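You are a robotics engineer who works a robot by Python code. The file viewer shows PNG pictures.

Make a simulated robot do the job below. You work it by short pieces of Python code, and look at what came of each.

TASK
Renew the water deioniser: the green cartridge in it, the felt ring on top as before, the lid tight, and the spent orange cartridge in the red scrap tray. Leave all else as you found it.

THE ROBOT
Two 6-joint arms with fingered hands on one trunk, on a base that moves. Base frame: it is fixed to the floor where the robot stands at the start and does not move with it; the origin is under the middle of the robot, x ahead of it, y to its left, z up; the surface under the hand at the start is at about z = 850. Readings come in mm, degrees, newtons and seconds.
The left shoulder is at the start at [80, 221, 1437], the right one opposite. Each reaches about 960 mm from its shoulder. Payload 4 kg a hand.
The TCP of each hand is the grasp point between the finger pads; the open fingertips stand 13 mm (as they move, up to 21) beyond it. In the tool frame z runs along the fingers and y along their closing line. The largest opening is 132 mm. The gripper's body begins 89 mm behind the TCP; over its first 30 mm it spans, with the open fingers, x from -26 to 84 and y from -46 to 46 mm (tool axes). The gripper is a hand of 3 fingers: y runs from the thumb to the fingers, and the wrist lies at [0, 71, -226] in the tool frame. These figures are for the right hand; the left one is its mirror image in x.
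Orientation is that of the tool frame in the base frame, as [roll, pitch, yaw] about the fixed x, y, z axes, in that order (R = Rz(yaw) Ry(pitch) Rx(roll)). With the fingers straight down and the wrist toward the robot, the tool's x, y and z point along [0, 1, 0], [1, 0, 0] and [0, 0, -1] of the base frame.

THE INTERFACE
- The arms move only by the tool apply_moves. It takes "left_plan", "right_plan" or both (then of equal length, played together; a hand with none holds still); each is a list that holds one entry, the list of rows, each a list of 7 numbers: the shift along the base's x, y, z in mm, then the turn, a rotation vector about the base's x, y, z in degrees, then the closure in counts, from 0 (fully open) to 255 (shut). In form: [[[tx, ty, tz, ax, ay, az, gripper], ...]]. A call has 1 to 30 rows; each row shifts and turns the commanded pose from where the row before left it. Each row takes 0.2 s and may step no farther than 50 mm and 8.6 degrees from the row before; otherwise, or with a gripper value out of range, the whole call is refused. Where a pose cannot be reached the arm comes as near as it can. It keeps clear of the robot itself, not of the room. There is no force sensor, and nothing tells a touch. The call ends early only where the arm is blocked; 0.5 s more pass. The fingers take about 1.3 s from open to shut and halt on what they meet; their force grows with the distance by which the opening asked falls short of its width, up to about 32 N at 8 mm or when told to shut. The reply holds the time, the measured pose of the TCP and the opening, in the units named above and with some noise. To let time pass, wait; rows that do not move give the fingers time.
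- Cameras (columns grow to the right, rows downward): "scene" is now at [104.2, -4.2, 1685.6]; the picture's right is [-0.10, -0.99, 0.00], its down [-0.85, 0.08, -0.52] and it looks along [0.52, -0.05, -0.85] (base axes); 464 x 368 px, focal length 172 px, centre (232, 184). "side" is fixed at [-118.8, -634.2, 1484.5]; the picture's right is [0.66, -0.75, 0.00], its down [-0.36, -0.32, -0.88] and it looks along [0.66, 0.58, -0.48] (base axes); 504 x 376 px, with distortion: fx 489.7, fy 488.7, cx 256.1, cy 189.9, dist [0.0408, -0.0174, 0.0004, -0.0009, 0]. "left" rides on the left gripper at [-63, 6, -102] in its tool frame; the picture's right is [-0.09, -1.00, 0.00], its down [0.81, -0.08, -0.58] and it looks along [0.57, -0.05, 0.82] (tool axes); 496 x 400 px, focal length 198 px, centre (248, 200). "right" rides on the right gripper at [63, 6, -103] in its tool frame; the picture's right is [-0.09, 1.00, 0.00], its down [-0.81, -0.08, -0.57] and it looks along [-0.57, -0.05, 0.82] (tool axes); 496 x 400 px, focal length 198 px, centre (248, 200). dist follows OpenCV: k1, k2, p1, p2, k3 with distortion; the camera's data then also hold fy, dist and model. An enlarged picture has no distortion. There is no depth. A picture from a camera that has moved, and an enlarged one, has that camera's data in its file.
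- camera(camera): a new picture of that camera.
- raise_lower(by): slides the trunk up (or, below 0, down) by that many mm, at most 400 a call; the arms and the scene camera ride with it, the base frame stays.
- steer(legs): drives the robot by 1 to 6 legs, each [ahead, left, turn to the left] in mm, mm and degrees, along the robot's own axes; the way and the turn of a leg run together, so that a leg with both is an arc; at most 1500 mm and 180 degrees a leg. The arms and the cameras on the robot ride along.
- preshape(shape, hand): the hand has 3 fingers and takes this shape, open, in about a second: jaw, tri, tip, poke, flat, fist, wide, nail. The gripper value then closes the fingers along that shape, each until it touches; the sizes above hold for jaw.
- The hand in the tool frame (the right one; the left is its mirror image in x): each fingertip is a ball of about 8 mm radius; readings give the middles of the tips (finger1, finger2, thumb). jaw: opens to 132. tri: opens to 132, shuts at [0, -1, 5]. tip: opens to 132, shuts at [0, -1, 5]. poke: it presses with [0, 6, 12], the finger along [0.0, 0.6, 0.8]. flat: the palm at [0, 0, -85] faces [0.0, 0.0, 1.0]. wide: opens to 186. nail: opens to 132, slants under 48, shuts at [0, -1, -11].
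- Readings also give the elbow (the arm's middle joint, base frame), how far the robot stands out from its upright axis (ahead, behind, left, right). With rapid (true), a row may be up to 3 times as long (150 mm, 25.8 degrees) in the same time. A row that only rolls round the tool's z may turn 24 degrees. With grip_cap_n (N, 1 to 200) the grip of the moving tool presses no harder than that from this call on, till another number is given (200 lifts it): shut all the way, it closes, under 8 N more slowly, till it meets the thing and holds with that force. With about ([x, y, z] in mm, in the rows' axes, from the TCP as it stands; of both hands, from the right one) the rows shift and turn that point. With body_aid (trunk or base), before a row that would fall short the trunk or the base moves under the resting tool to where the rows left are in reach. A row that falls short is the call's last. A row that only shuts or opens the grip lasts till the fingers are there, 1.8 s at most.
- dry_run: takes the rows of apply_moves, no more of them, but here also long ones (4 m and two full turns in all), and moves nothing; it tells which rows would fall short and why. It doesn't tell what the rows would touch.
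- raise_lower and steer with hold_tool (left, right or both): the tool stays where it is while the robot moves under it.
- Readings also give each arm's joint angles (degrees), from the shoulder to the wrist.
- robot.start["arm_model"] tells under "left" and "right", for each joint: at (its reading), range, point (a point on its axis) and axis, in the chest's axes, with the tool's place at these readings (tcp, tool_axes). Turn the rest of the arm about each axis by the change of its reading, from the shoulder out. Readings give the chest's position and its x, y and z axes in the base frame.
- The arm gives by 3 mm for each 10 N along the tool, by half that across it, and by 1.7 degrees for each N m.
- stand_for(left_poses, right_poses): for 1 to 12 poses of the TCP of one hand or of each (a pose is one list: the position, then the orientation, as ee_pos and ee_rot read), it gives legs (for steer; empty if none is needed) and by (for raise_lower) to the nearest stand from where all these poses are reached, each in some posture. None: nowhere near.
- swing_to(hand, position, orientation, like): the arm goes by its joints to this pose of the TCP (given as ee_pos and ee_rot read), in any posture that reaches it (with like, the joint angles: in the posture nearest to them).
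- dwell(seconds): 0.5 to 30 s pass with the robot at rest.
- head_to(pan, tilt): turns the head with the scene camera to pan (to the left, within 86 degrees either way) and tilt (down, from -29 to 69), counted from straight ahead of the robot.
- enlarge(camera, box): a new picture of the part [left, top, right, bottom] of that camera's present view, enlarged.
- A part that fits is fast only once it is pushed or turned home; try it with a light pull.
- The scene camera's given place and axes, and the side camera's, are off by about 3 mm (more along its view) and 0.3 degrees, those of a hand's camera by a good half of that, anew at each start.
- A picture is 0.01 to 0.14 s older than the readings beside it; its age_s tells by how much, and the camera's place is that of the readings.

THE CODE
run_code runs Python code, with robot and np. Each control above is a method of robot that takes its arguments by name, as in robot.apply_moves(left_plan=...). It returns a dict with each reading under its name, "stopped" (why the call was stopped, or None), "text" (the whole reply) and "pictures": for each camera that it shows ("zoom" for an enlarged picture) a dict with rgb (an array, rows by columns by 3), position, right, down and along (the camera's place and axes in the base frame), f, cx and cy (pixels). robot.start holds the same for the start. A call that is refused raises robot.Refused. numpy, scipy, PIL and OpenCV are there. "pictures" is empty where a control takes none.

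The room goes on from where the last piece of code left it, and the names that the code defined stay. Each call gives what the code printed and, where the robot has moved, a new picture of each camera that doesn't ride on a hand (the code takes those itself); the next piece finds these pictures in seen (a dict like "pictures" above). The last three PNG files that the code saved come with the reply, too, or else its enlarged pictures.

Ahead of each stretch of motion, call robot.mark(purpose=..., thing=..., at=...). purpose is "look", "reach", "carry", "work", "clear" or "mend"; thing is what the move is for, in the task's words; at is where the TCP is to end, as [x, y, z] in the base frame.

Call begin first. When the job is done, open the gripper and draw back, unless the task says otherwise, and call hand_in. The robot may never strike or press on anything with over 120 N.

Request:
begin()

```text
The code runs in /workdir/runs/start0.
time: 0.0
left_ee_pos: [532.4, 686.4, 1046.8]
left_ee_rot: [159.1, -20.3, 93.7]
left_opening: 132.0
left_shape: jaw
left_fingertips: [[-11.9, 74.4, 4.6], [12.1, 73.9, 4.5], [0.3, -75.4, 3.8]]
left_joint angles: [41.0, 37.0, 0.0, 78.0, -30.4, -115.5, -47.1]
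left_elbow: [270.0, 386.7, 1160.5]
right_ee_pos: [678.8, -61.9, 985.6]
right_ee_rot: [-180.0, 0.2, 90.1]
right_opening: 131.9
right_shape: jaw
right_fingertips: [[12.1, 74.5, 5.9], [-12.7, 73.8, 4.9], [0.5, -74.2, 4.6]]
right_joint angles: [-13.3, 68.2, 0.0, 7.8, 9.4, -114.8, 14.3]
right_elbow: [432.5, -137.4, 1335.3]
trunk travel left (down, up): [-690.0, 150.0]
robot x, y, heading: [-0.9, 1.0, -0.0]
stands out: [812.0, 290.0, 706.0, 305.0]
chest position: [4.5, 2.8, 1437.8]
chest axes: [[1.0, 0.0, -0.0036], [0.0, 1.0, -0.0016], [0.0036, 0.0016, 1.0]]
head pan, tilt: [-5.8, 58.3]
at 0 s; pictures: scene, side
```

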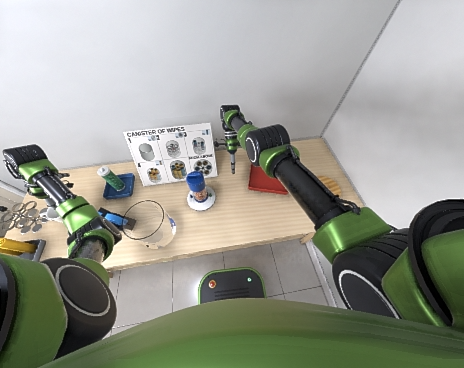

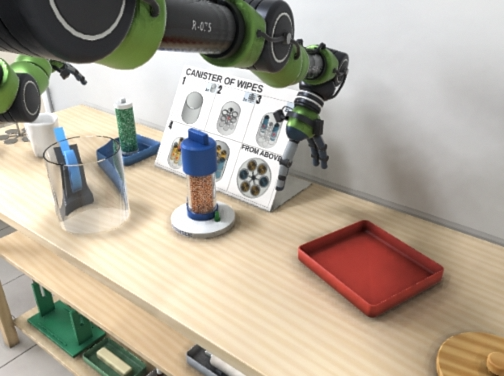

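```python
from PIL import Image
import json
def sv(p,name,scale=1):
    im=Image.fromarray(np.asarray(p['rgb']).astype(np.uint8))
    if scale!=1: im=im.resize((int(im.width*scale),int(im.height*scale)),Image.LANCZOS)
    im.save(name)
print(robot.start.keys())
for k,v in robot.start['pictures'].items():
    print(k,{a:b for a,b in v.items() if a!='rgb'})
print(robot.start['arm_model'])
r=robot.enlarge(camera='side',box=[150,115,260,245]); z1=r['pictures']['zoom']; sv(z1,'a.png'); print({a:b for a,b in z1.items() if a!='rgb'}, z1['rgb'].shape)
r=robot.enlarge(camera='side',box=[80,85,180,185]); z2=r['pictures']['zoom']; sv(z2,'b.png')
r=robot.enlarge(camera='scene',box=[170,160,235,220]); z3=r['pictures']['zoom']; sv(z3,'c.png')
```

```text
dict_keys(['stopped', 'text', 'time', 'left_ee_pos', 'left_ee_rot', 'left_opening', 'left_shape', 'left_fingertips', 'left_joint angles', 'left_elbow', 'right_ee_pos', 'right_ee_rot', 'right_opening', 'right_shape', 'right_fingertips', 'right_joint angles', 'right_elbow', 'trunk travel left (down, up)', 'robot x, y, heading', 'stands out', 'chest position', 'chest axes', 'head pan, tilt', 'pictures', 'arm_model'])
scene {'position': array([ 104.2,   -4.2, 1685.6]), 'right': array([-0.1005, -0.9949,  0.0019]), 'down': array([-0.8487,  0.0847, -0.5221]), 'along': array([ 0.5193, -0.0541, -0.8529]), 'f': 172.2, 'cx': 232.0, 'cy': 184.0, 'age_s': 0.079}
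right {'position': array([ 685.5,    3.6, 1087.6]), 'right': array([ 0.9957, -0.0929, -0.0025]), 'down': array([-0.0745, -0.8139,  0.5763]), 'along': array([-0.0556, -0.5736, -0.8172]), 'f': 197.8, 'cx': 248.0, 'cy': 200.0, 'age_s': 0.091}
left {'position': array([ 508.2,  591.5, 1117.1]), 'right': array([-0.931 , -0.0237, -0.3645]), 'down': array([-0.3122,  0.5695,  0.7604]), 'along': array([ 0.1895,  0.8217, -0.5374]), 'f': 197.8, 'cx': 248.0, 'cy': 200.0, 'age_s': 0.083}
side {'position': array([-118.8, -634.2, 1484.5]), 'right': array([ 0.6622, -0.7493,  0.    ]), 'down': array([-0.362 , -0.3199, -0.8756]), 'along': array([ 0.6561,  0.5798, -0.4831]), 'f': 489.7, 'cx': 256.1, 'cy': 189.9, 'fy': 488.7, 'dist': array([ 0.0408, -0.0174,  0.0004, -0.0009,  0.    ]), 'model': 'radial', 'age_s': 0.092}
{'left': {'at': [41.03, 37.03, 0.0, 78.04, -30.4, -115.48, -47.13], 'range': [[-107.0, 107.0], [-66.0, 124.0], [0.0, 0.0], [2.0, 147.0], [-164.0, 164.0], [-115.0, 115.0], [-172.0, 172.0]], 'point': [[74.5, 218.4, 104.4], [74.9, 218.6, 0.8], [126.3, 263.2, -88.8], [269.1, 387.2, -274.8], [355.9, 462.8, -262.4], [514.5, 600.9, -163.1], [490.6, 622.4, -225.3]], 'axis': [[-0.0036, -0.0016, 1.0], [0.6565, -0.7544, 0.0012], [0.0, 0.0, 0.0], [0.6565, -0.7544, 0.0012], [-0.6818, -0.594, -0.427], [0.7296, -0.5092, -0.4566], [0.3419, -0.3068, 0.8883]], 'slides': [False, False, False, False, False, False, False], 'tcp': [525.1, 683.7, -384.3], 'tool_axes': [[-0.0623, 0.9357, 0.3471], [0.9381, -0.0639, 0.3405], [0.3408, 0.3468, -0.8738]]}, 'right': {'at': [-13.33, 68.18, 0.0, 7.83, 9.39, -114.83, 14.26], 'range': [[-107.0, 107.0], [-66.0, 124.0], [0.0, 0.0], [2.0, 147.0], [-164.0, 164.0], [-115.0, 115.0], [-172.0, 172.0]], 'point': [[74.5, -223.2, 103.7], [74.9, -223.1, 0.1], [176.7, -198.9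, -41.3], [427.7, -139.4, -102.7], [522.4, -116.9, -165.6], [742.2, -64.8, -220.9], [697.5, -64.7, -274.8]], 'axis': [[0.0036, 0.0016, -1.0], [0.2306, -0.9731, -0.0007], [0.0, 0.0, 0.0], [0.2306, -0.9731, -0.0007], [0.9451, 0.2241, -0.238], [0.1897, -0.9689, -0.1591], [-0.6386, 0.0014, -0.7696]], 'slides': [False, False, False, False, False, False, False], 'tcp': [672.7, -64.4, -446.9], 'tool_axes': [[-0.0001, 1.0, 0.0019], [1.0, 0.0001, 0.0055], [0.0055, 0.0019, -1.0]]}}
{'position': array([-118.8, -634.2, 1484.5]), 'right': array([ 0.6622, -0.7493,  0.    ]), 'down': array([-0.362 , -0.3199, -0.8756]), 'along': array([ 0.6561,  0.5798, -0.4831]), 'f': 1415.8, 'cx': 399.3, 'cy': 216.8, 'age_s': 0.092} (376, 504, 3)
at 0 s; pictures: a.png, b.png, c.png
```

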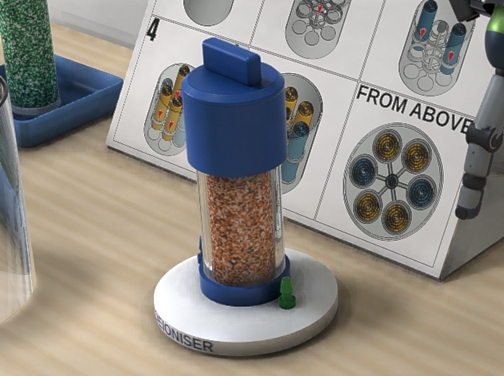

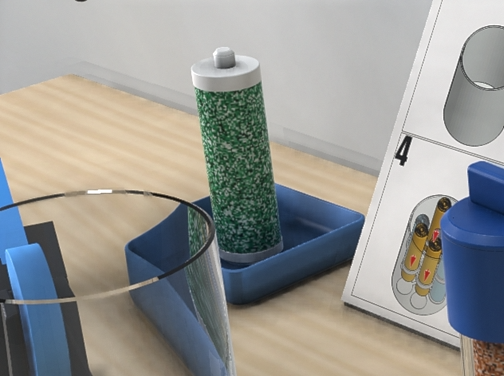

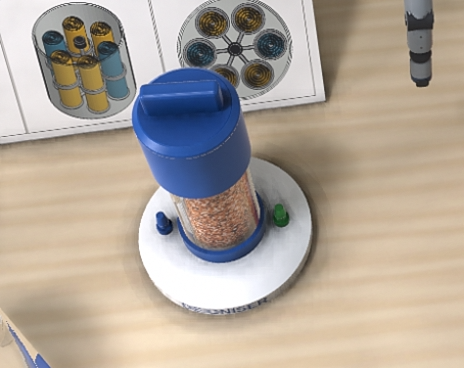

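```python
r=robot.enlarge(camera='scene',box=[60,120,220,260]); z4=r['pictures']['zoom']; sv(z4,'a.png',2)
r=robot.enlarge(camera='scene',box=[190,120,350,260]); z5=r['pictures']['zoom']; sv(z5,'b.png',2)
r=robot.enlarge(camera='scene',box=[80,150,150,205]); z6=r['pictures']['zoom']; sv(z6,'c.png',2)
```

```text
at 0 s; pictures: a.png, b.png, c.png
```

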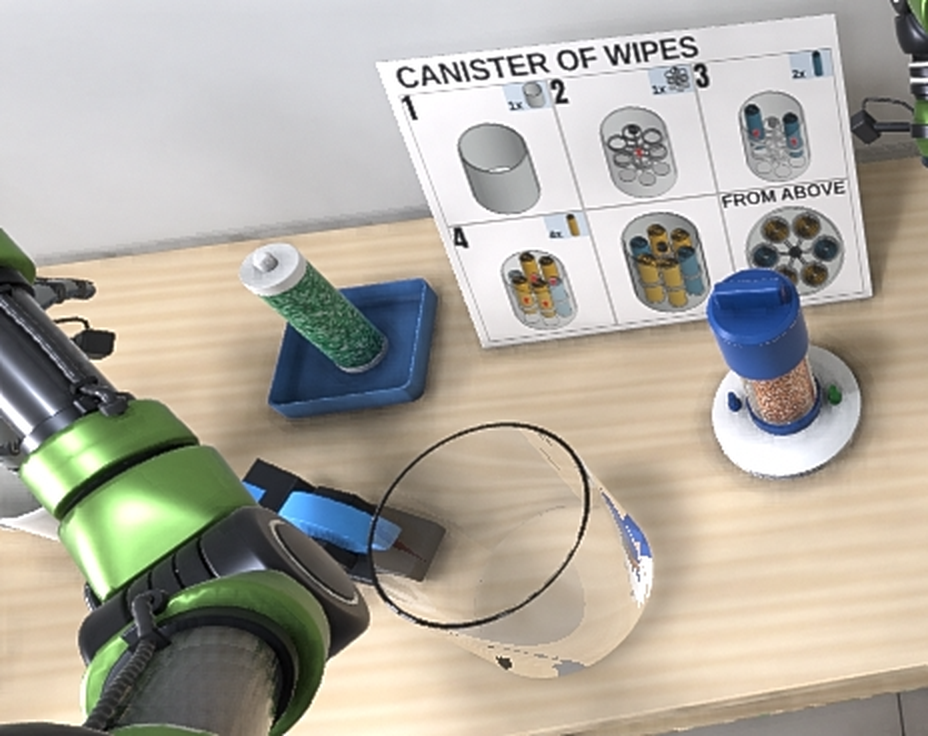

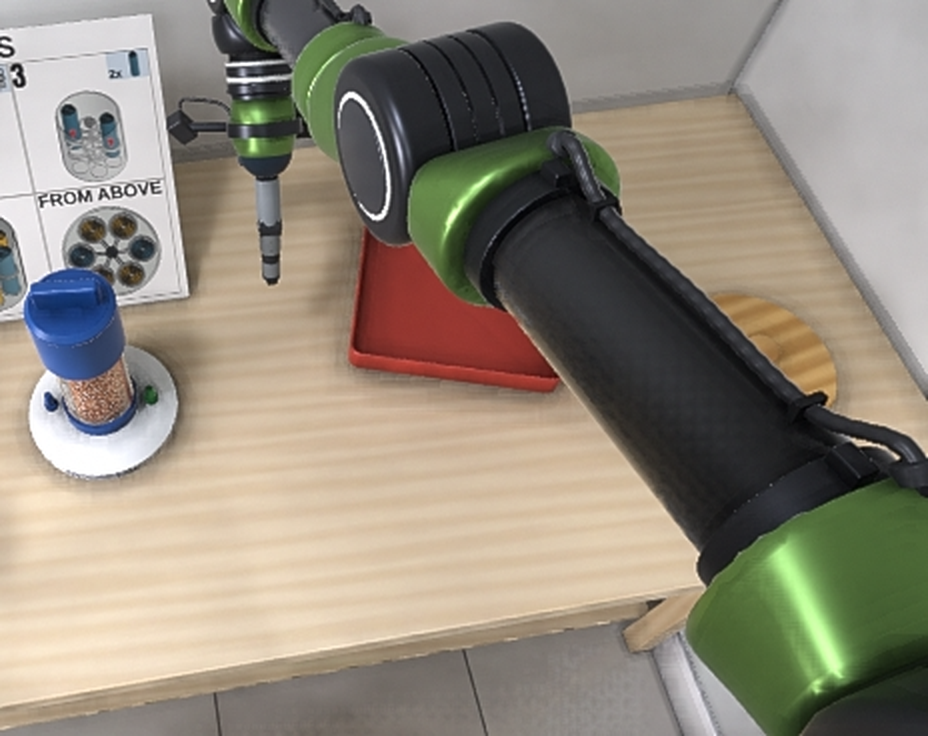

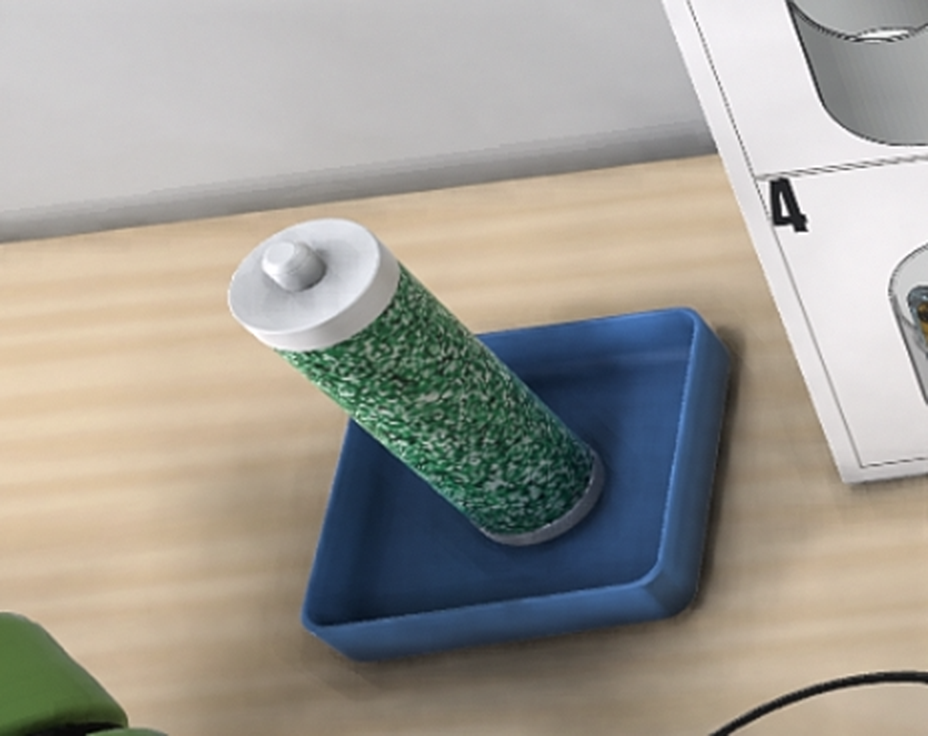

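```python
sv(robot.start['pictures']['right'],'a.png',2)
sv(robot.start['pictures']['left'],'b.png',2)
sv(robot.start['pictures']['side'],'c.png',2)
```

```text
at 0 s; pictures: a.png, b.png, c.png
```

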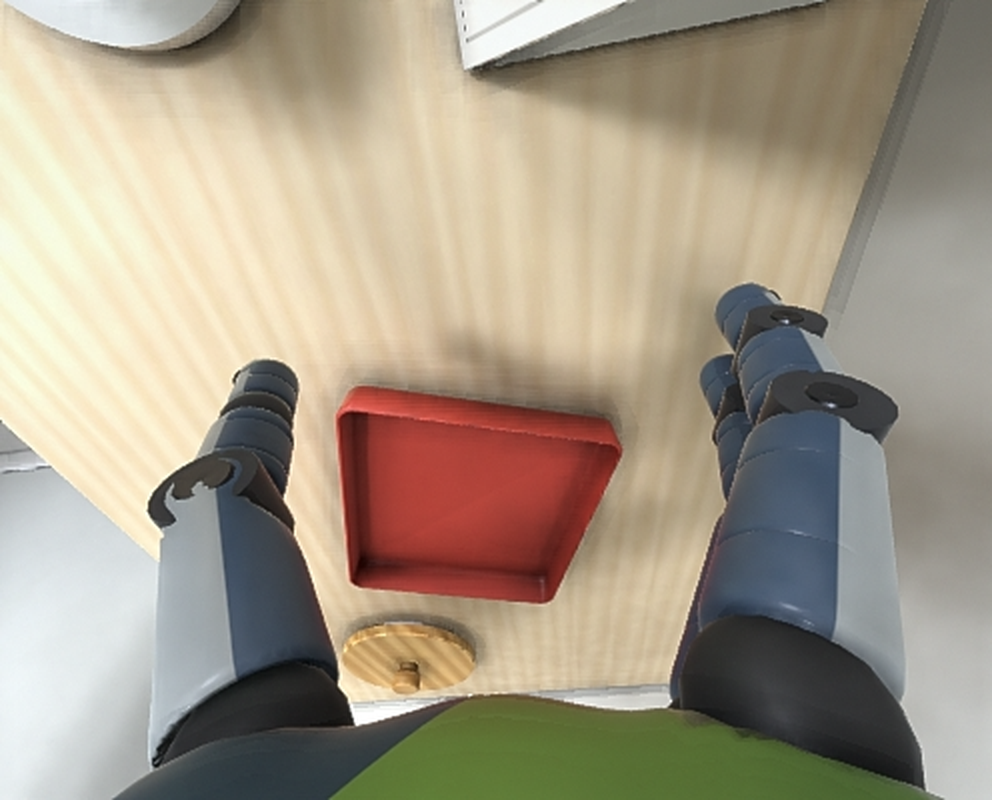

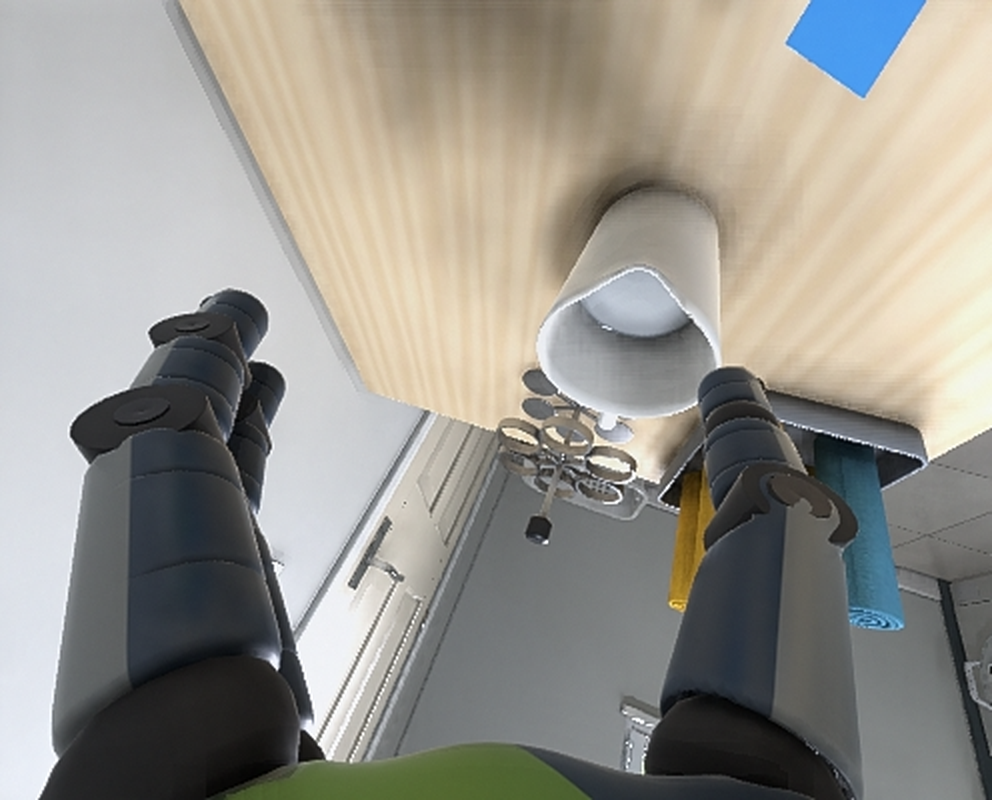

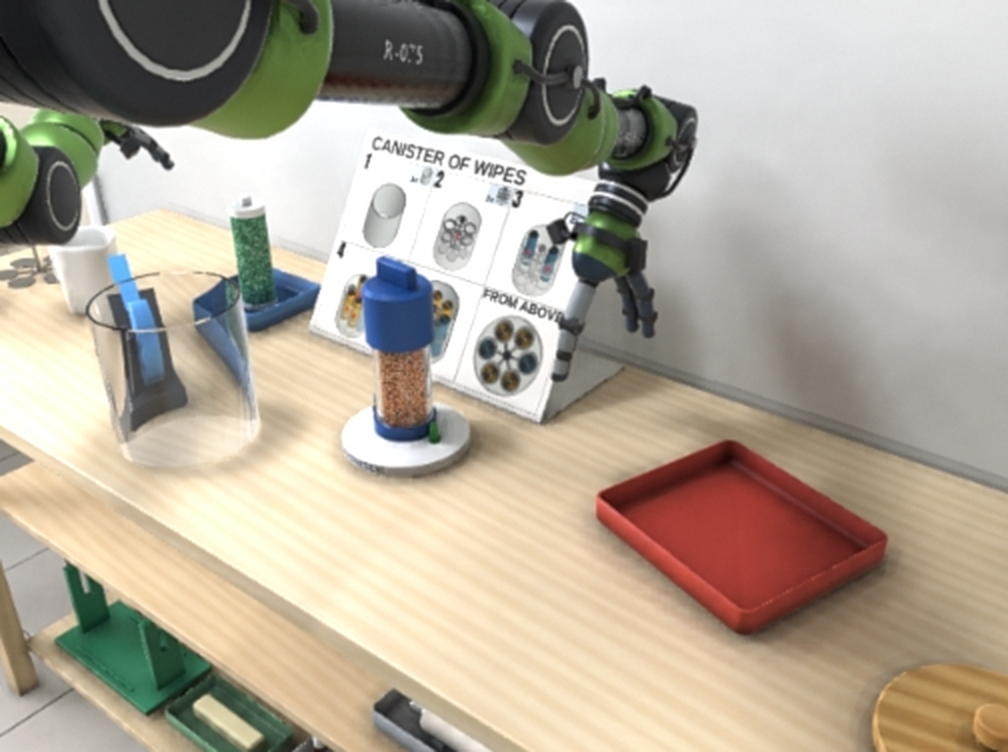

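```python
import cv2
from scipy.spatial.transform import Rotation as Rot
from PIL import ImageDraw
def ray(p,u,v):
    if 'dist' in p and p.get('dist') is not None and np.any(np.asarray(p['dist'])!=0):
        K=np.array([[p['f'],0,p['cx']],[0,p.get('fy',p['f']),p['cy']],[0,0,1]])
        x,y=cv2.undistortPoints(np.array([[[u,v]]],float),K,np.asarray(p['dist'],float))[0,0]
    else:
        x=(u-p['cx'])/p['f']; y=(v-p['cy'])/p.get('fy',p['f'])
    d=np.asarray(p['along'])+x*np.asarray(p['right'])+y*np.asarray(p['down'])
    return np.asarray(p['position'],float), d/np.linalg.norm(d)
def onz(p,u,v,z):
    o,d=ray(p,u,v); return o+d*(z-o[2])/d[2]
def tri(*obs):
    A=np.zeros((3,3));b=np.zeros(3);rs=[]
    for p,u,v in obs:
        o,d=ray(p,u,v);M=np.eye(3)-np.outer(d,d);A+=M;b+=M@o;rs.append((o,M))
    X=np.linalg.solve(A,b)
    return X,[round(float(np.linalg.norm(M@(X-o))),1) for o,M in rs]
def proj(p,X):
    X=np.atleast_2d(np.asarray(X,float))-np.asarray(p['position'])
    z=X@np.asarray(p['along']);x=X@np.asarray(p['right'])/z;y=X@np.asarray(p['down'])/z
    if 'dist' in p and p.get('dist') is not None:
        k1,k2,p1,p2,k3=p['dist'];r2=x*x+y*y;f=1+k1*r2+k2*r2*r2+k3*r2**3
        x,y=x*f+2*p1*x*y+p2*(r2+2*x*x),y*f+p1*(r2+2*y*y)+2*p2*x*y
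    return np.stack([p['cx']+p['f']*x,p['cy']+p.get('fy',p['f'])*y],1)
def circ(c,r,n=72):
    t=np.linspace(0,2*np.pi,n+1);return np.stack([c[0]+r*np.cos(t),c[1]+r*np.sin(t),np.full(n+1,c[2])],1)
def draw(p,name,curves=(),scale=2,grid=0):
    im=Image.fromarray(np.asarray(p['rgb']).astype(np.uint8)); im=im.resize((int(im.width*scale),int(im.height*scale)),Image.LANCZOS)
    d=ImageDraw.Draw(im)
    if grid:
        for x in range(0,p['rgb'].shape[1],grid):
            d.line([(x*scale,0),(x*scale,8)],fill=(255,0,0)); d.text((x*scale+2,8),str(x),fill=(255,0,0))
        for y in range(0,p['rgb'].shape[0],grid):
            d.line([(0,y*scale),(8,y*scale)],fill=(255,0,0)); d.text((10,y*scale),str(y),fill=(255,0,0))
    cols=[(255,0,0),(0,255,0),(255,255,0),(255,0,255),(0,255,255),(255,128,0)]
    for i,c in enumerate(curves):
        uv=proj(p,c)*scale
        if len(uv)==1:
            u,v=uv[0]; d.line([(u-5,v),(u+5,v)],fill=cols[i%6]); d.line([(u,v-5),(u,v+5)],fill=cols[i%6])
        else:
            for q in uv: d.point(tuple(q),fill=cols[i%6]); d.point((q[0]+1,q[1]),fill=cols[i%6])
    im.save(name)
def zoom(cam,box): return robot.enlarge(camera=cam,box=box)['pictures']['zoom']
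sA=zoom('side',[158,122,242,185]); sB=zoom('side',[160,180,244,243]); cA=zoom('scene',[166,160,236,216])
draw(sA,'a.png');draw(sB,'b.png');draw(cA,'c.png')
```

```text
at 0 s; pictures: a.png, b.png, c.png
```

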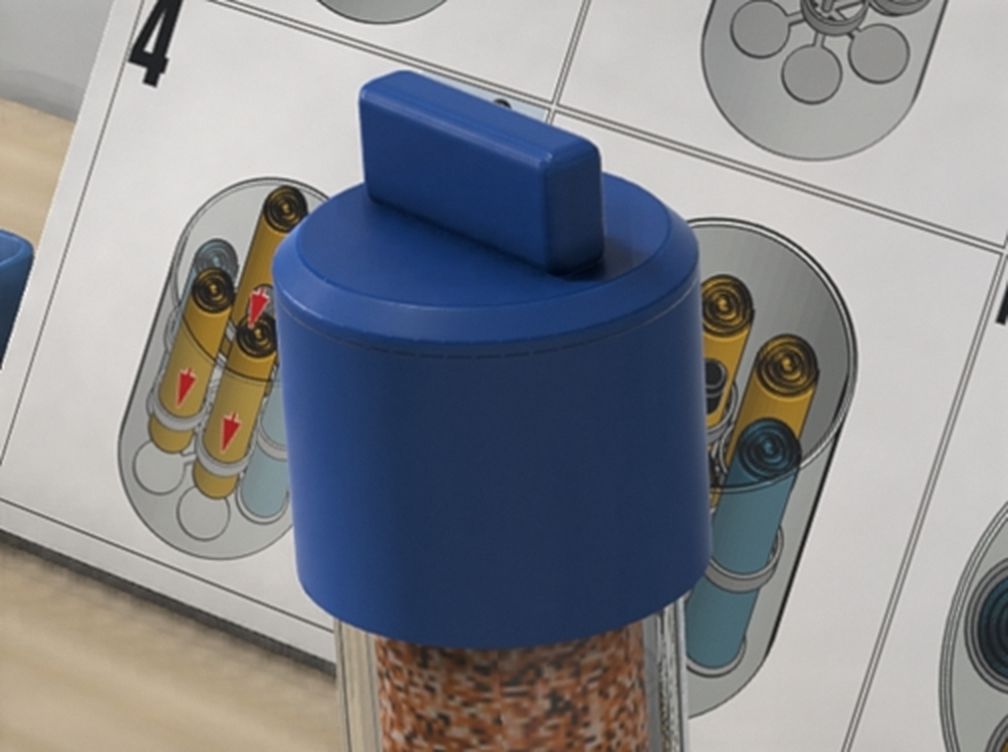

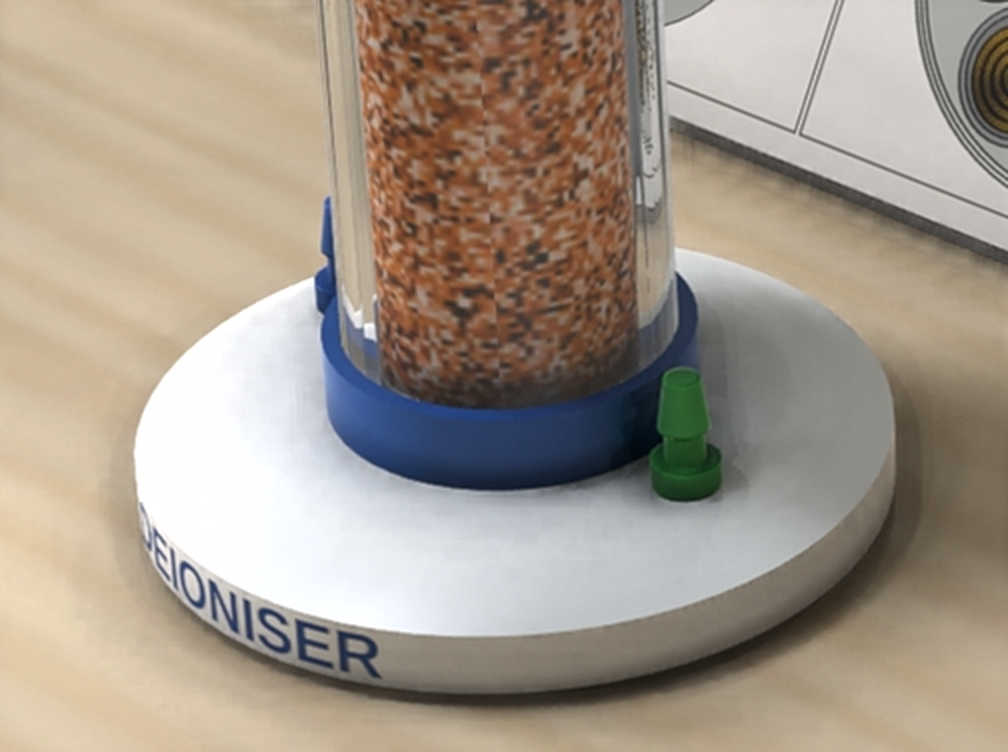

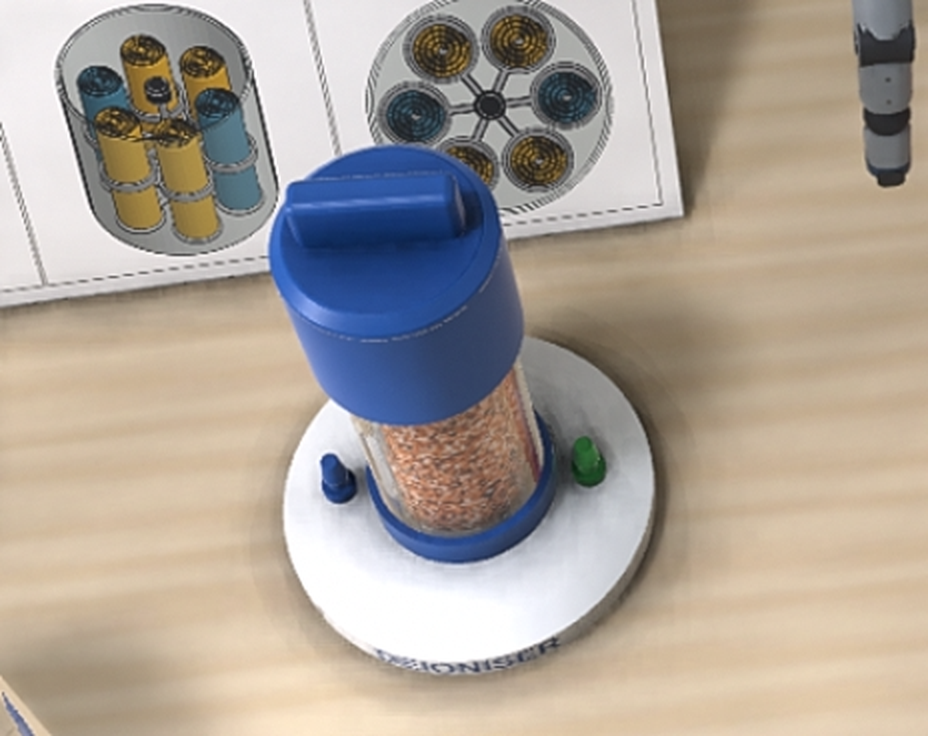

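```python
print('barb',tri((sB,681/2,374/2),(cA,582/2,441/2)))
print('wing',tri((sA,480/2,114/2),(cA,370/2,190/2)))
from scipy.optimize import least_squares
def fitcirc(obs,x0,fix={}):
    # obs: list of (pic,[(u,v)..] in 2x px)
    def res(x):
        x=x.copy()
        for k,v in fix.items(): x[k]=v
        out=[]
        for p,pts in obs:
            for u,v in pts:
                X=onz(p,u/2,v/2,x[2]); out.append(np.hypot(X[0]-x[0],X[1]-x[1])-x[3])
        return out
    s=least_squares(res,np.array(x0,float)); x=s.x
    for k,v in fix.items(): x[k]=v
    return x.round(1),np.round(s.fun,1)
print('base top',fitcirc([(sB,[(135,450),(500,635),(893,425),(680,248),(310,280),(250,580),(780,568)]),(cA,[(284,510),(654,485),(530,337),(325,403),(470,660)])],[560,100,865,65]))
print('lid bottom',fitcirc([(sA,[(300,585),(500,648),(708,560),(400,637),(620,628)]),(cA,[(410,425),(330,397),(500,385),(523,340)])],[560,100,980,35]))
print('lid shoulder',fitcirc([(sA,[(273,270),(470,355),(699,255),(350,336),(620,329)]),(cA,[(380,340),(270,250),(300,314),(470,305)])],[560,100,1040,35]))
print('lid top',fitcirc([(sA,[(295,250),(470,311),(670,235),(370,298),(600,288)]),(cA,[(380,309),(287,245),(486,225),(385,148)])],[560,100,1040,35]))
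print('collar top',fitcirc([(sB,[(321,335),(500,421),(697,310),(400,405),(620,394)]),(cA,[(460,544),(366,475),(553,450)])],[560,100,880,35]))
gA=zoom('side',[92,92,176,155]); gB=zoom('side',[92,120,176,183]); draw(gA,'a.png'); draw(gB,'b.png')
```

```text
barb (array([535.93479793,  64.54333018, 902.17427378]), [0.9, 0.9])
wing (array([ 535.80851861,  113.20241041, 1083.69723069]), [1.7, 1.7])
base top (array([536.3, 112.6, 871.3,  74.2]), array([ 0.1,  0.2,  0.9,  1. , -0.2, -2.7,  1.6,  0.6, -0.7, -2.4, -0.1,
        1.8]))
lid bottom (array([536.3, 113.4, 996.4,  39.7]), array([-1.2,  0.3, -0.2, -1.3,  0.8,  1.3,  0.7,  0.6, -0.9]))
lid shoulder (array([ 535. ,  111.8, 1056. ,   39.7]), array([-1.6,  0.5, -0.3, -1.8,  0.2,  1.3,  0.4,  1.1,  0.2]))
lid top (array([ 535.3,  112.2, 1061.1,   33. ]), array([ 0.8,  0.1,  1.5, -0.7,  0. , -0.3,  0.3, -0.4, -1.3]))
collar top (array([536.9, 113.5, 894.8,  37. ]), array([-0.7,  0.5,  0.3, -0.9, -0.2,  1.3,  0.1, -0.5]))
at 0 s; pictures: a.png, b.png
```

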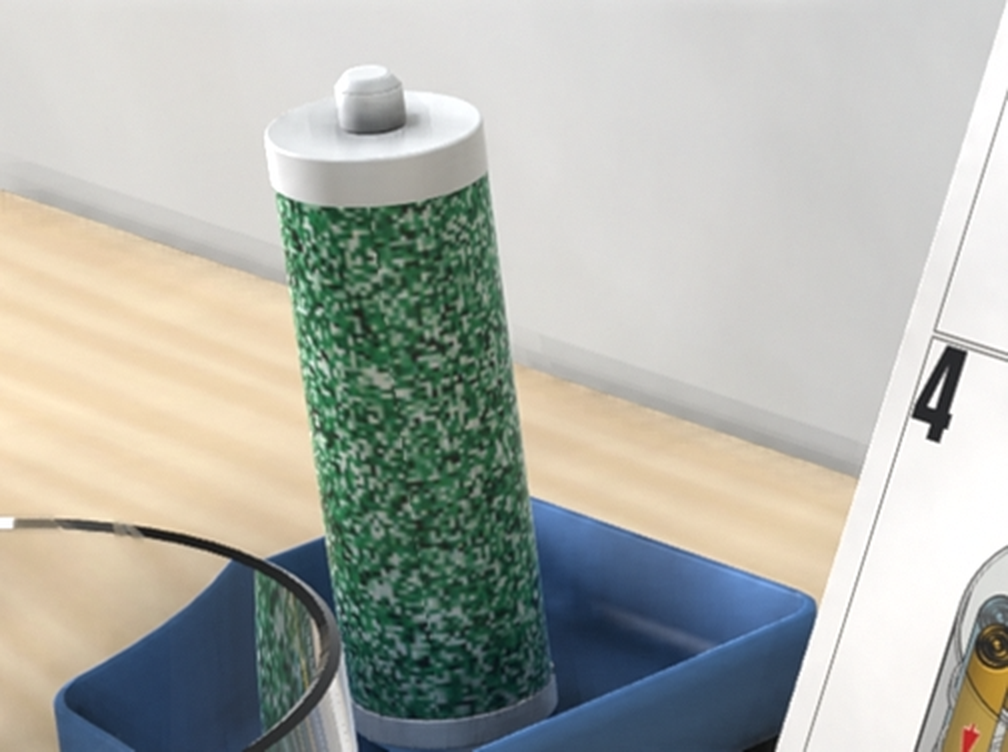

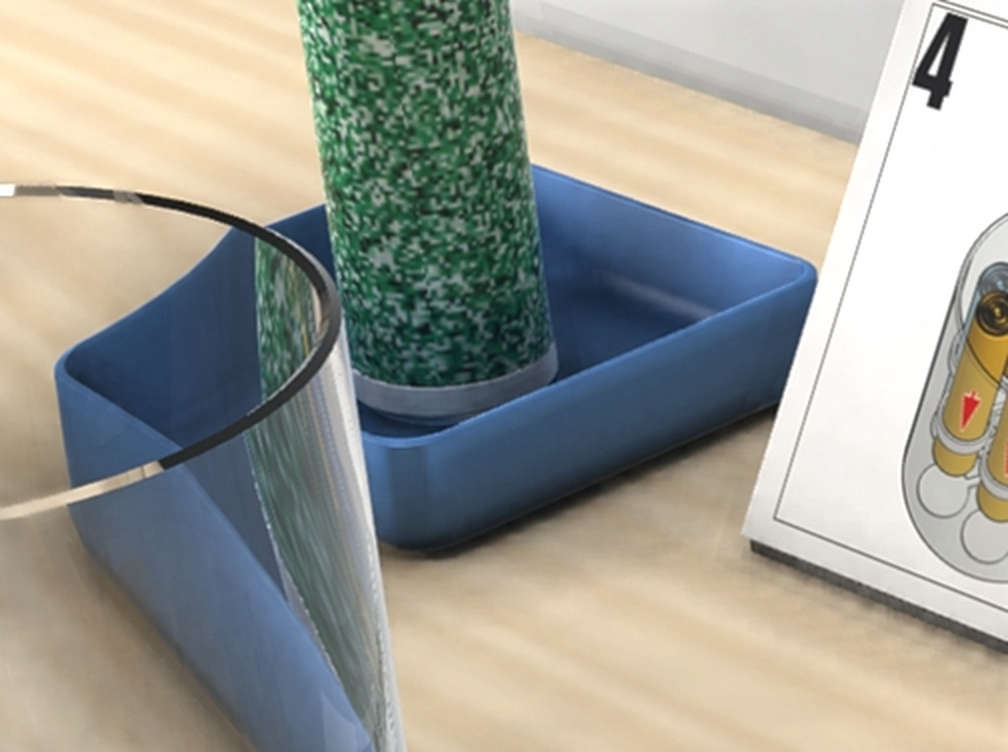

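```python
print('peg top',tri((gA,367/2,72/2),(z6,283/2,255/2)))
print('cap top',fitcirc([(gA,[(265,140),(375,160),(483,115),(420,93),(300,105)]),(z6,[(229,295),(330,219),(381,255),(290,334),(350,309),(270,235)])],[660,500,1020,25]))
print('cap bot',fitcirc([(gA,[(273,190),(370,207),(487,172)]),(z6,[(300,350),(360,328),(398,275)])],[660,500,1010,25]))
print('foot top',fitcirc([(gB,[(355,373),(440,388),(530,365)]),(z6,[(520,533),(570,510),(594,470)])],[660,500,870,25]))
# tray corners
print('blue tray', tri((gB,808/2,265/2),(z6,694/2,310/2)), tri((gB,415/2,443/2),(z6,650/2,583/2)))
print('sign BL',tri((gB,745/2,537/2),(z6,843/2,482/2)))
S=robot.start['pictures']['side'];C=robot.start['pictures']['scene'];Rr=robot.start['pictures']['right']
print('sign BR',tri((S,543/2,421/2),(cA,683/2,215/2),(Rr,465/2,70/2)))
print('sign TL',tri((S,372/2,135/2),(z4,377/2,62/2)))
print('red tray corners',tri((S,598/2,497/2),(z5,351/2,352/2),(Rr,337/2,410/2)),tri((S,745/2,613/2),(z5,556/2,380/2),(Rr,350/2,583/2)),tri((S,730/2,441/2),(Rr,621/2,447/2)),tri((S,886/2,537/2),(Rr,550/2,602/2)))
print('glass top',fitcirc([(S,[(88,310),(165,272),(240,292),(160,331)]),(z4,[(371,560),(500,424),(588,490),(450,625),(540,590),(400,478)])],[400,300,1030,85]))
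print('table edge',onz(z5,0/2,700/2,850),onz(z5,690/2,585/2,850))
print('wall',onz(z5,730/2,95/2,850),onz(z4,200/2,245/2,850))
```

```text
peg top (array([ 645.07607639,  553.17739931, 1035.02162125]), [2.0, 2.0])
cap top (array([ 644.4,  552.7, 1022.6,   25.7]), array([-1.9, -0. ,  2.2,  0.5, -0.3,  0.7, -2. , -1.6,  1.4,  0.6,  0.4]))
cap bot (array([-346280. , -496757.6,    1013.4,  606341.6]), array([  5.4, -12.3,   6.6,   5. ,  -5.8,   1.2]))
foot top (array([-263773.9, -298964.4,     877.4,  399514.8]), array([ 4.1, -7.8,  3.6,  2.2, -5.1,  3.1]))
blue tray (array([715.41169057, 494.34428495, 892.24635946]), [1.3, 1.3]) (array([587.36608538, 487.04022924, 888.58116959]), [3.6, 3.6])
sign BL (array([643.39657603, 434.09641489, 860.94940756]), [1.7, 1.7])
sign BR (array([673.18405862,  20.91246197, 857.28289264]), [4.8, 3.9, 2.7])
sign TL (array([ 800.24838014,  448.036627  , 1110.51489508]), [1.4, 1.4])
red tray corners (array([ 568.12090939, -143.04959121,  879.54385721]), [3.2, 0.8, 2.5]) (array([ 514.1098867 , -346.13915066,  879.39260796]), [3.9, 1.3, 3.1]) (array([ 756.19490881, -191.91804198,  879.8819649 ]), [1.6, 1.6]) (array([ 703.35511071, -397.02517837,  879.75380786]), [1.6, 1.6])
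glass top (array([ 376.8,  318.6, 1033.9,   79.6]), array([-0.3,  2.8,  0.7,  2.9, -0.3, -1.4, -1.2, -0.6, -1.3, -1.4]))
table edge [267.52494495 208.19765866 850.        ] [ 304.84259182 -422.88436119  850.        ]
wall [ 917.7111624  -694.19697934  850.        ] [821.19445225 786.67683805 850.        ]
at 0 s; pictures: none, as the robot has not moved
```

```python
AM=robot.start['arm_model']
st=robot.start
def fk(hand,q,chest,pts=False):
    m=AM[hand];R=np.eye(3);t=np.zeros(3);P=[];A=[]
    for i in range(7):
        a=np.array(m['axis'][i],float);p=np.array(m['point'][i],float)
        P.append(R@p+t);A.append(R@a)
        if np.linalg.norm(a)<0.5: continue
        Ri=Rot.from_rotvec(a/np.linalg.norm(a)*np.radians(q[i]-m['at'][i])).as_matrix()
        t=R@(p-Ri@p)+t;R=R@Ri
    pos=R@np.array(m['tcp'])+t;Rt=R@np.array(m['tool_axes']).T
    cp,cR=chest
    if pts: return cp+cR@pos,cR@Rt,[cp+cR@p for p in P],[cR@a for a in A]
    return cp+cR@pos,cR@Rt
def chest_of(s,dz=0): return (np.array(s['chest position'])+[0,0,dz],np.array(s['chest axes']).T)
def ik(hand,pos,R,q0,chest):
    q=np.array(q0,float);idx=[0,1,3,4,5,6]
    for it in range(60):
        p,Rt,P,A=fk(hand,q,chest,True)
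        e=np.r_[np.asarray(pos)-p,200*Rot.from_matrix(R@Rt.T).as_rotvec()]
        if np.linalg.norm(e)<0.05: break
        J=np.array([np.r_[np.cross(A[i],p-P[i]),200*A[i]] for i in idx]).T
        dq=np.degrees(np.linalg.solve(J.T@J+25*np.eye(6),J.T@e)); dq*=min(1,15/np.abs(dq).max())
        q[idx]+=dq
    rg=np.array(AM[hand]['range']);mg=np.minimum(q-rg[:,0],rg[:,1]-q)[idx].min()
    return q,np.linalg.norm(e),mg
def Rrpy(r): return Rot.from_euler('xyz',r,degrees=True).as_matrix()
def Rz(a): return Rot.from_euler('z',a,degrees=True).as_matrix()
def Rdown(yaw): return Rrpy([180,0,yaw])
for h in ('left','right'):
    print(fk(h,st[h+'_joint angles'],chest_of(st))[0],st[h+'_ee_pos'])
D=np.array([536,113.])
np.set_printoptions(suppress=True,precision=1,linewidth=160)
for dz in (0,150):
  print('dz',dz)
  q=np.array(st['right_joint angles'])
  for yaw in range(90,421,20):
    q,e,mg=ik('right',[536,113,1035],Rdown(yaw),q,chest_of(st,dz)); print(yaw,q,round(e,1),round(mg))
```

```text
[ 528.19238566  685.45579573 1049.90232023] [532.4, 686.4, 1046.8]
[675.75622309 -62.62785288 988.63044595] [678.8, -61.9, 985.6]
dz 0
90 [-32.3  93.    0.  -39.8  20.1 -88.7  25.4] 0.0 -42
110 [-34.4  91.6   0.  -36.3   9.2 -94.4  11.8] 0.0 -38
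130 [-36.6  91.2   0.  -35.4  -2.2 -95.8  -2.9] 0.0 -37
150 [-38.7  92.1   0.  -37.4 -13.5 -92.6 -17.2] 0.0 -39
170 [-40.7  93.8   0.  -41.7 -24.1 -85.5 -30.1] 0.0 -44
190 [-42.2  96.1   0.  -47.7 -34.2 -75.4 -40.9] 0.0 -50
210 [-43.1  98.6   0.  -54.3 -44.4 -63.5 -49.5] 0.0 -56
230 [-43.3 101.    0.  -60.8 -55.6 -50.6 -55.9] 0.0 -63
250 [-42.5 102.9   0.  -66.6 -69.4 -37.5 -59.6] 0.0 -69
270 [-40.8 104.3   0.  -71.1 -88.2 -24.8 -58.5] 0.0 -73
290 [ -38.4  105.1    0.   -73.8 -121.1  -13.7  -43.9] 0.0 -76
310 [ -35.6  105.3    0.   -74.4 -197.6   -9.4   14. ] 0.0 -76
330 [ -32.9  104.9    0.   -72.9 -254.8  -17.7   52.6] 0.0 -91
350 [ -30.7  103.8    0.   -69.5 -280.   -29.7   59.8] 0.0 -116
370 [ -29.3  102.2    0.   -64.5 -296.4  -42.6   58.6] 0.0 -132
390 [ -28.9  100.1    0.   -58.3 -308.9  -55.7   53.7] 0.0 -145
410 [ -29.4   97.7    0.   -51.7 -319.6  -68.3   46.4] 0.0 -156
dz 150
90 [-32.3  68.3   0.  -12.6  20.1 -91.   26.2] 0.0 -15
110 [-34.4  65.    0.   -4.9   9.3 -99.1  12.6] 0.0 -7
130 [ -36.6   64.     0.    -2.5   -2.3 -101.4   -3.1] 0.0 -5
150 [-38.7  66.2   0.   -7.5 -13.6 -96.4 -18.2] 0.0 -10
170 [-40.7  69.7   0.  -16.  -24.1 -87.  -30.8] 0.0 -18
190 [-42.2  73.4   0.  -25.2 -34.2 -75.2 -40.7] 0.0 -27
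210 [-43.1  76.6   0.  -34.1 -45.  -62.2 -48.1] 0.0 -36
230 [-43.3  79.3   0.  -42.  -57.7 -49.1 -52.8] 0.0 -44
250 [-42.5  81.4   0.  -48.7 -74.  -36.4 -53.8] 0.0 -51
270 [-40.8  82.7   0.  -53.6 -97.2 -25.  -48.6] 0.0 -56
290 [ -38.4   83.5    0.   -56.6 -134.3  -16.4  -30.2] 0.0 -59
310 [ -35.6   83.6    0.   -57.3 -192.   -13.8    8.3] 0.0 -59
330 [ -32.9   83.2    0.   -55.7 -242.5  -19.3   39.7] 0.0 -79
350 [ -30.7   82.3    0.   -51.9 -272.9  -29.2   51.7] 0.0 -109
370 [ -29.3   80.6    0.   -46.3 -292.9  -41.2   54. ] 0.0 -129
390 [ -28.9   78.4    0.   -39.1 -307.6  -54.2   51.3] 0.0 -144
410 [ -29.4   75.4    0.   -30.7 -319.3  -67.4   45.6] 0.0 -155
at 0 s; pictures: none, as the robot has not moved
```

```python
def ik(hand,pos,R,q0,chest):
    q=np.array(q0,float);idx=[0,1,3,4,5,6]
    for it in range(80):
        p,Rt,P,A=fk(hand,q,chest,True)
        e=np.r_[np.asarray(pos)-p,200*Rot.from_matrix(R@Rt.T).as_rotvec()]
        if np.linalg.norm(e)<0.05: break
        J=np.array([np.r_[np.cross(A[i],p-P[i]),200*A[i]] for i in idx]).T
        dq=np.degrees(np.linalg.solve(J.T@J+25*np.eye(6),J.T@e)); dq*=min(1,15/np.abs(dq).max())
        q[idx]+=dq; q[3]=max(q[3],1.0)
    rg=np.array(AM[hand]['range']);mg=np.minimum(q-rg[:,0],rg[:,1]-q)[idx].min()
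    return q,np.linalg.norm(e),mg
for dz in (0,75,150):
  print('dz',dz)
  q=np.array(st['right_joint angles'])
  for yaw in range(90,511,20):
    q,e,mg=ik('right',[536,113,1035],Rdown(yaw),q,chest_of(st,dz)); print(yaw,q,round(e,1),round(mg))
```

```text
dz 0
90 [ -32.3   43.7    0.    64.   211.3  138.6 -489.7] 0.0 -318
110 [ -34.3   45.6    0.    60.5  195.8  144.1 -516. ] 0.0 -344
130 [ -36.6   46.     0.    59.6  176.1  145.5 -545.9] 0.0 -374
150 [ -38.7   45.     0.    61.6  157.5  142.4 -574.7] 0.0 -403
170 [ -40.7   42.6    0.    65.9  144.4  135.7 -599.3] 0.0 -427
190 [ -42.2   39.4    0.    71.8  137.3  126.6 -619.4] 0.0 -447
210 [ -43.1   35.7    0.    78.5  135.6  116.5 -636.7] 0.0 -465
230 [ -43.3   31.9    0.    85.   138.3  106.2 -652.7] 0.0 -481
250 [ -42.5   28.5    0.    90.8  145.    96.6 -668.8] 0.0 -497
270 [ -40.8   25.8    0.    95.3  155.2   88.8 -685.9] 0.0 -514
290 [ -38.4   24.1    0.    98.   168.2   83.7 -704.4] 0.0 -532
310 [ -35.6   23.7    0.    98.6  182.9   82.4 -723.8] 0.0 -552
330 [ -32.8   24.6    0.    97.2  197.1   85.2 -742.9] 0.0 -571
350 [ -30.7   26.7    0.    93.7  209.2   91.5 -760.9] 0.0 -589
370 [ -29.3   29.8    0.    88.7  218.1  100.2 -777.5] 0.0 -605
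390 [ -28.9   33.4    0.    82.5  223.2  110.2 -793.4] 0.0 -621
410 [ -29.4   37.1    0.    75.8  224.3  120.5 -809.8] 0.0 -638
430 [ -30.6   40.7    0.    69.4  220.6  130.3 -828. ] 0.0 -656
450 [ -32.3   43.7    0.    64.   211.3  138.6 -849.7] 0.0 -678
470 [ -34.3   45.6    0.    60.5  195.8  144.1 -876. ] 0.0 -704
490 [ -36.6   46.     0.    59.6  176.1  145.5 -905.9] 0.0 -734
510 [ -38.7   45.     0.    61.6  157.5  142.4 -934.7] 0.0 -763
dz 75
90 [-211.9  314.1    0.     1.    40.8 -213.8 -479.2] 402.3 -307
110 [-214.3  312.4    0.     1.    17.8 -211.4 -513.6] 355.0 -342
130 [-216.5  311.9    0.     1.    -4.3 -210.8 -546.4] 347.9 -374
150 [-218.7  313.     0.     1.   -25.8 -212.3 -578.8] 363.8 -407
170 [-220.7  315.3    0.     1.   -43.2 -216.5 -609.1] 396.7 -437
190 [-222.2  318.3    0.     1.   -53.5 -222.5 -635.3] 438.8 -463
210 [-223.1  321.3    0.     1.   -56.3 -228.8 -657.6] 484.0 -486
230 [-223.3  323.7    0.     1.   -52.8 -233.3 -676.8] 526.6 -505
250 [-222.6  325.2    0.     1.   -44.1 -235.4 -692.8] 560.7 -521
270 [-220.9  325.7    0.     1.   -31.2 -235.3 -705.4] 583.2 -533
290 [-218.6  325.6    0.     1.   -15.  -234.4 -714.5] 594.6 -543
310 [-215.8  325.4    0.     1.     2.9 -234.  -721.6] 596.9 -550
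330 [-213.   325.5    0.     1.    20.6 -234.6 -729.2] 590.9 -557
350 [-210.7  325.5    0.     1.    36.1 -235.4 -739.4] 575.4 -567
370 [-209.4  324.7    0.     1.    47.8 -234.8 -753.1] 548.4 -581
390 [-208.9  322.9    0.     1.    54.8 -231.8 -770.3] 510.5 -598
410 [-209.4  320.1    0.     1.    56.  -226.5 -790.6] 466.3 -619
430 [-210.6  317.1    0.     1.    50.4 -220.1 -814.3] 421.7 -642
450 [-212.3  314.3    0.     1.    37.2 -214.6 -842.2] 382.4 -670
470 [-214.3  312.4    0.     1.    17.8 -211.4 -873.6] 355.0 -702
490 [-216.5  311.9    0.     1.    -4.3 -210.8 -906.4] 347.9 -734
510 [-218.7  313.     0.     1.   -25.8 -212.3 -938.8] 363.8 -767
dz 150
90 [ -32.2  521.2    0.     1.    60.1  -17.9 -392.8] 1557.9 -397
110 [ -34.2  942.8    0.     1.   179.3  -84.3 -889.2] 1509.9 -819
130 [ -36.6 1144.9    0.     1.   177.8 -259.4 -903.1] 47.9 -1021
150 [ -38.7 1594.9    0.     1.   146.4 -339.4 -525.2] 1475.6 -1471
170 [ -38.1 2068.     0.     1.    15.8 -230.7  -18.6] 1231.8 -1944
190 [ -42.2 2197.8    0.    49.4  145.2 -252.2  117.4] 0.0 -2074
210 [ -43.1 2192.7    0.    58.2  140.7 -260.9   99.5] 0.0 -2069
230 [ -43.3 2187.9    0.    66.2  140.3 -271.2   82.2] 0.0 -2064
250 [ -42.5 2183.6    0.    72.9  144.4 -282.    64.3] 0.0 -2060
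270 [ -40.8 2180.3    0.    77.8  153.1 -291.9   44.2] 0.0 -2056
290 [ -38.4 2178.3    0.    80.8  166.6 -298.7   20.8] 0.0 -2054
310 [ -35.6 2177.9    0.    81.5  183.3 -300.5   -5.1] 0.0 -2054
330 [ -32.8 2178.9    0.    79.9  199.2 -296.6  -30.3] 0.0 -2055
350 [ -30.7 2181.5    0.    76.1  210.9 -288.3  -52.4] 0.0 -2057
370 [ -29.3 2185.2    0.    70.5  217.8 -277.8  -71.4] 0.0 -2061
390 [ -28.9 2189.7    0.    63.2  220.1 -267.1  -88.9] 0.0 -2066
410 [ -29.4 2194.7    0.    54.9  218.1 -257.3 -106.4] 0.0 -2071
430 [ -30.6 2199.9    0.    45.8  212.  -249.6 -124.7] 0.0 -2076
450 [ -32.3 2204.8    0.    36.7  202.3 -244.9 -144.3] 0.0 -2081
470 [ -34.3 2208.8    0.    29.1  190.3 -243.4 -164.3] 0.0 -2085
490 [ -36.6 2210.     0.    26.7  177.5 -243.3 -183.8] 0.0 -2086
510 [ -38.7 2207.4    0.    31.7  164.9 -243.6 -203.4] 0.0 -2083
at 0 s; pictures: none, as the robot has not moved
```

```python
def wrist_tool(hand):
    m=AM[hand];return np.array(m['tool_axes'])@(np.array(m['point'][5])-np.array(m['tcp']))
print(wrist_tool('left'),wrist_tool('right'))
def wrap(a): return (a+180)%360-180
def ik2(hand,pos,R,chest,branch=-1):
    # branch: sign of joint 6
    W=np.asarray(pos,float)+R@wrist_tool(hand)
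    sgn=1 if hand=='left' else -1
    sh=chest[0]+chest[1]@np.array(AM[hand]['point'][1])
    d=chest[1].T@(W-sh)
    q=np.array([sgn*np.degrees(np.arctan2(d[1],d[0])),30,0,70,0,-60,0.])
    def r1(x):
        qq=q.copy();qq[[0,1,3]]=x
        return fk(hand,qq,chest,True)[2][5]-W
    s=least_squares(r1,np.clip(q[[0,1,3]],[-170,-80,3],[170,130,140]),bounds=([-181,-90,1.9],[181,140,170]),xtol=1e-4,ftol=1e-5)
    q[[0,1,3]]=s.x;e=np.linalg.norm(s.fun)
    q[4:]=0
    p,R0,P,A=fk(hand,q,chest,True)
    a5,a6,a7=[a/np.linalg.norm(a) for a in A[4:7]]
    t7=R@R0.T@a7
    s7=np.sign(a5@a7)
    q6=branch*np.degrees(np.arccos(np.clip(s7*a5@t7,-1,1)))
    v=Rot.from_rotvec(a6*np.radians(q6)).apply(a7)
    vp=v-a5*(a5@v);tp=t7-a5*(a5@t7)
    q5=np.degrees(np.arctan2(a5@np.cross(vp,tp),vp@tp))
    q[4]=q5;q[5]=q6
    p,R1,P,A=fk(hand,q,chest,True)
    q[6]=np.degrees(Rot.from_matrix(R@R1.T).as_rotvec()@A[6]/np.linalg.norm(A[6]))
    rg=np.array(AM[hand]['range']);mg=np.minimum(q-rg[:,0],rg[:,1]-q)[[0,1,3,4,5,6]].min()
    return q,round(e,1),round(mg)
for h in ('left','right'):
    print(ik2(h,st[h+'_ee_pos'],Rrpy(st[h+'_ee_rot']),chest_of(st)),st[h+'_joint angles'])
for dz in (0,140):
  print('dz',dz)
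  for yaw in range(90,451,20):
    print(yaw,*ik2('right',[536,113,1035],Rdown(yaw),chest_of(st,dz)))
```

```text
[  -0.    70.7 -225.6] [   0.    70.7 -225.6]
(array([  40.7,   37.4,    0. ,   76.6,  -30.4, -114.8,  -46.4]), np.float64(0.0), 0) [41.0, 37.0, 0.0, 78.0, -30.4, -115.5, -47.1]
(array([ -13.4,   66. ,    0. ,   12.1,    9.4, -117.1,   14.7]), np.float64(4.1), -2) [-13.3, 68.2, 0.0, 7.8, 9.4, -114.8, 14.3]
dz 0
90 [ -32.3   43.7    0.    64.    31.3 -138.6   50.3] 0.0 -24
110 [ -34.4   45.6    0.    60.5   15.8 -144.1   24. ] 0.0 -29
130 [ -36.6   46.     0.    59.6   -3.9 -145.5   -5.9] 0.0 -31
150 [ -38.7   45.     0.    61.5  -22.5 -142.4  -34.7] 0.0 -27
170 [ -40.7   42.6    0.    65.9  -35.6 -135.6  -59.3] 0.0 -21
190 [ -42.2   39.4    0.    71.8  -42.7 -126.6  -79.4] 0.0 -12
210 [ -43.1   35.7    0.    78.4  -44.4 -116.5  -96.7] 0.0 -2
230 [ -43.3   31.9    0.    85.   -41.7 -106.2 -112.7] 0.0 9
250 [ -42.5   28.5    0.    90.8  -35.   -96.6 -128.8] 0.0 18
270 [ -40.8   25.8    0.    95.2  -24.8  -88.7 -145.9] 0.0 26
290 [ -38.4   24.1    0.    98.   -11.8  -83.7 -164.4] 0.0 8
310 [-35.6  23.7   0.   98.6   2.9 -82.4 176.2] 0.0 -4
330 [-32.8  24.6   0.   97.1  17.1 -85.2 157.1] 0.0 15
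350 [-30.7  26.7   0.   93.7  29.2 -91.5 139.1] 0.0 23
370 [ -29.3   29.8    0.    88.6   38.  -100.2  122.5] 0.0 15
390 [ -28.9   33.4    0.    82.5   43.2 -110.2  106.6] 0.0 5
410 [ -29.4   37.1    0.    75.8   44.3 -120.5   90.2] 0.0 -5
430 [ -30.6   40.7    0.    69.4   40.6 -130.3   72. ] 0.0 -15
450 [ -32.3   43.7    0.    64.    31.3 -138.6   50.3] 0.0 -24
dz 140
90 [ -32.3   44.     0.    39.9   22.7 -117.3   36.7] 0.0 -2
110 [ -34.4   47.4    0.    33.4   10.6 -119.6   16.3] 0.0 -5
130 [ -36.6   48.4    0.    31.6   -2.5 -119.9   -3.9] 0.0 -5
150 [ -38.7   46.3    0.    35.6  -15.5 -119.   -24.2] 0.0 -4
170 [ -40.7   42.3    0.    43.1  -26.9 -115.7  -44.5] 0.0 -1
190 [ -42.2   37.5    0.    51.7  -35.2 -109.3  -63.7] 0.0 6
210 [ -43.1   32.5    0.    60.2  -39.5 -100.5  -81.6] 0.0 15
230 [-43.3  27.8   0.   68.  -39.7 -90.1 -98.9] 0.0 25
250 [ -42.5   23.6    0.    74.5  -35.5  -79.3 -116.7] 0.0 36
270 [ -40.8   20.4    0.    79.4  -26.6  -69.6 -136.6] 0.0 35
290 [ -38.4   18.4    0.    82.3  -13.2  -62.8 -159.6] 0.0 12
310 [-35.6  18.    0.   83.    3.3 -61.  175. ] 0.0 -3
330 [-32.9  19.    0.   81.4  18.9 -64.9 150.3] 0.0 22
350 [-30.7  21.5   0.   77.7  30.6 -73.1 128.5] 0.0 42
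370 [-29.3  25.2   0.   72.1  37.6 -83.5 109.6] 0.0 32
390 [-28.9  29.6   0.   65.   40.1 -94.2  92.2] 0.0 21
410 [ -29.4   34.5    0.    56.9   38.4 -104.2   74.8] 0.0 11
430 [ -30.6   39.4    0.    48.3   32.4 -112.1   56.4] 0.0 3
450 [ -32.3   44.     0.    39.9   22.7 -117.3   36.7] 0.0 -2
at 0 s; pictures: none, as the robot has not moved
```

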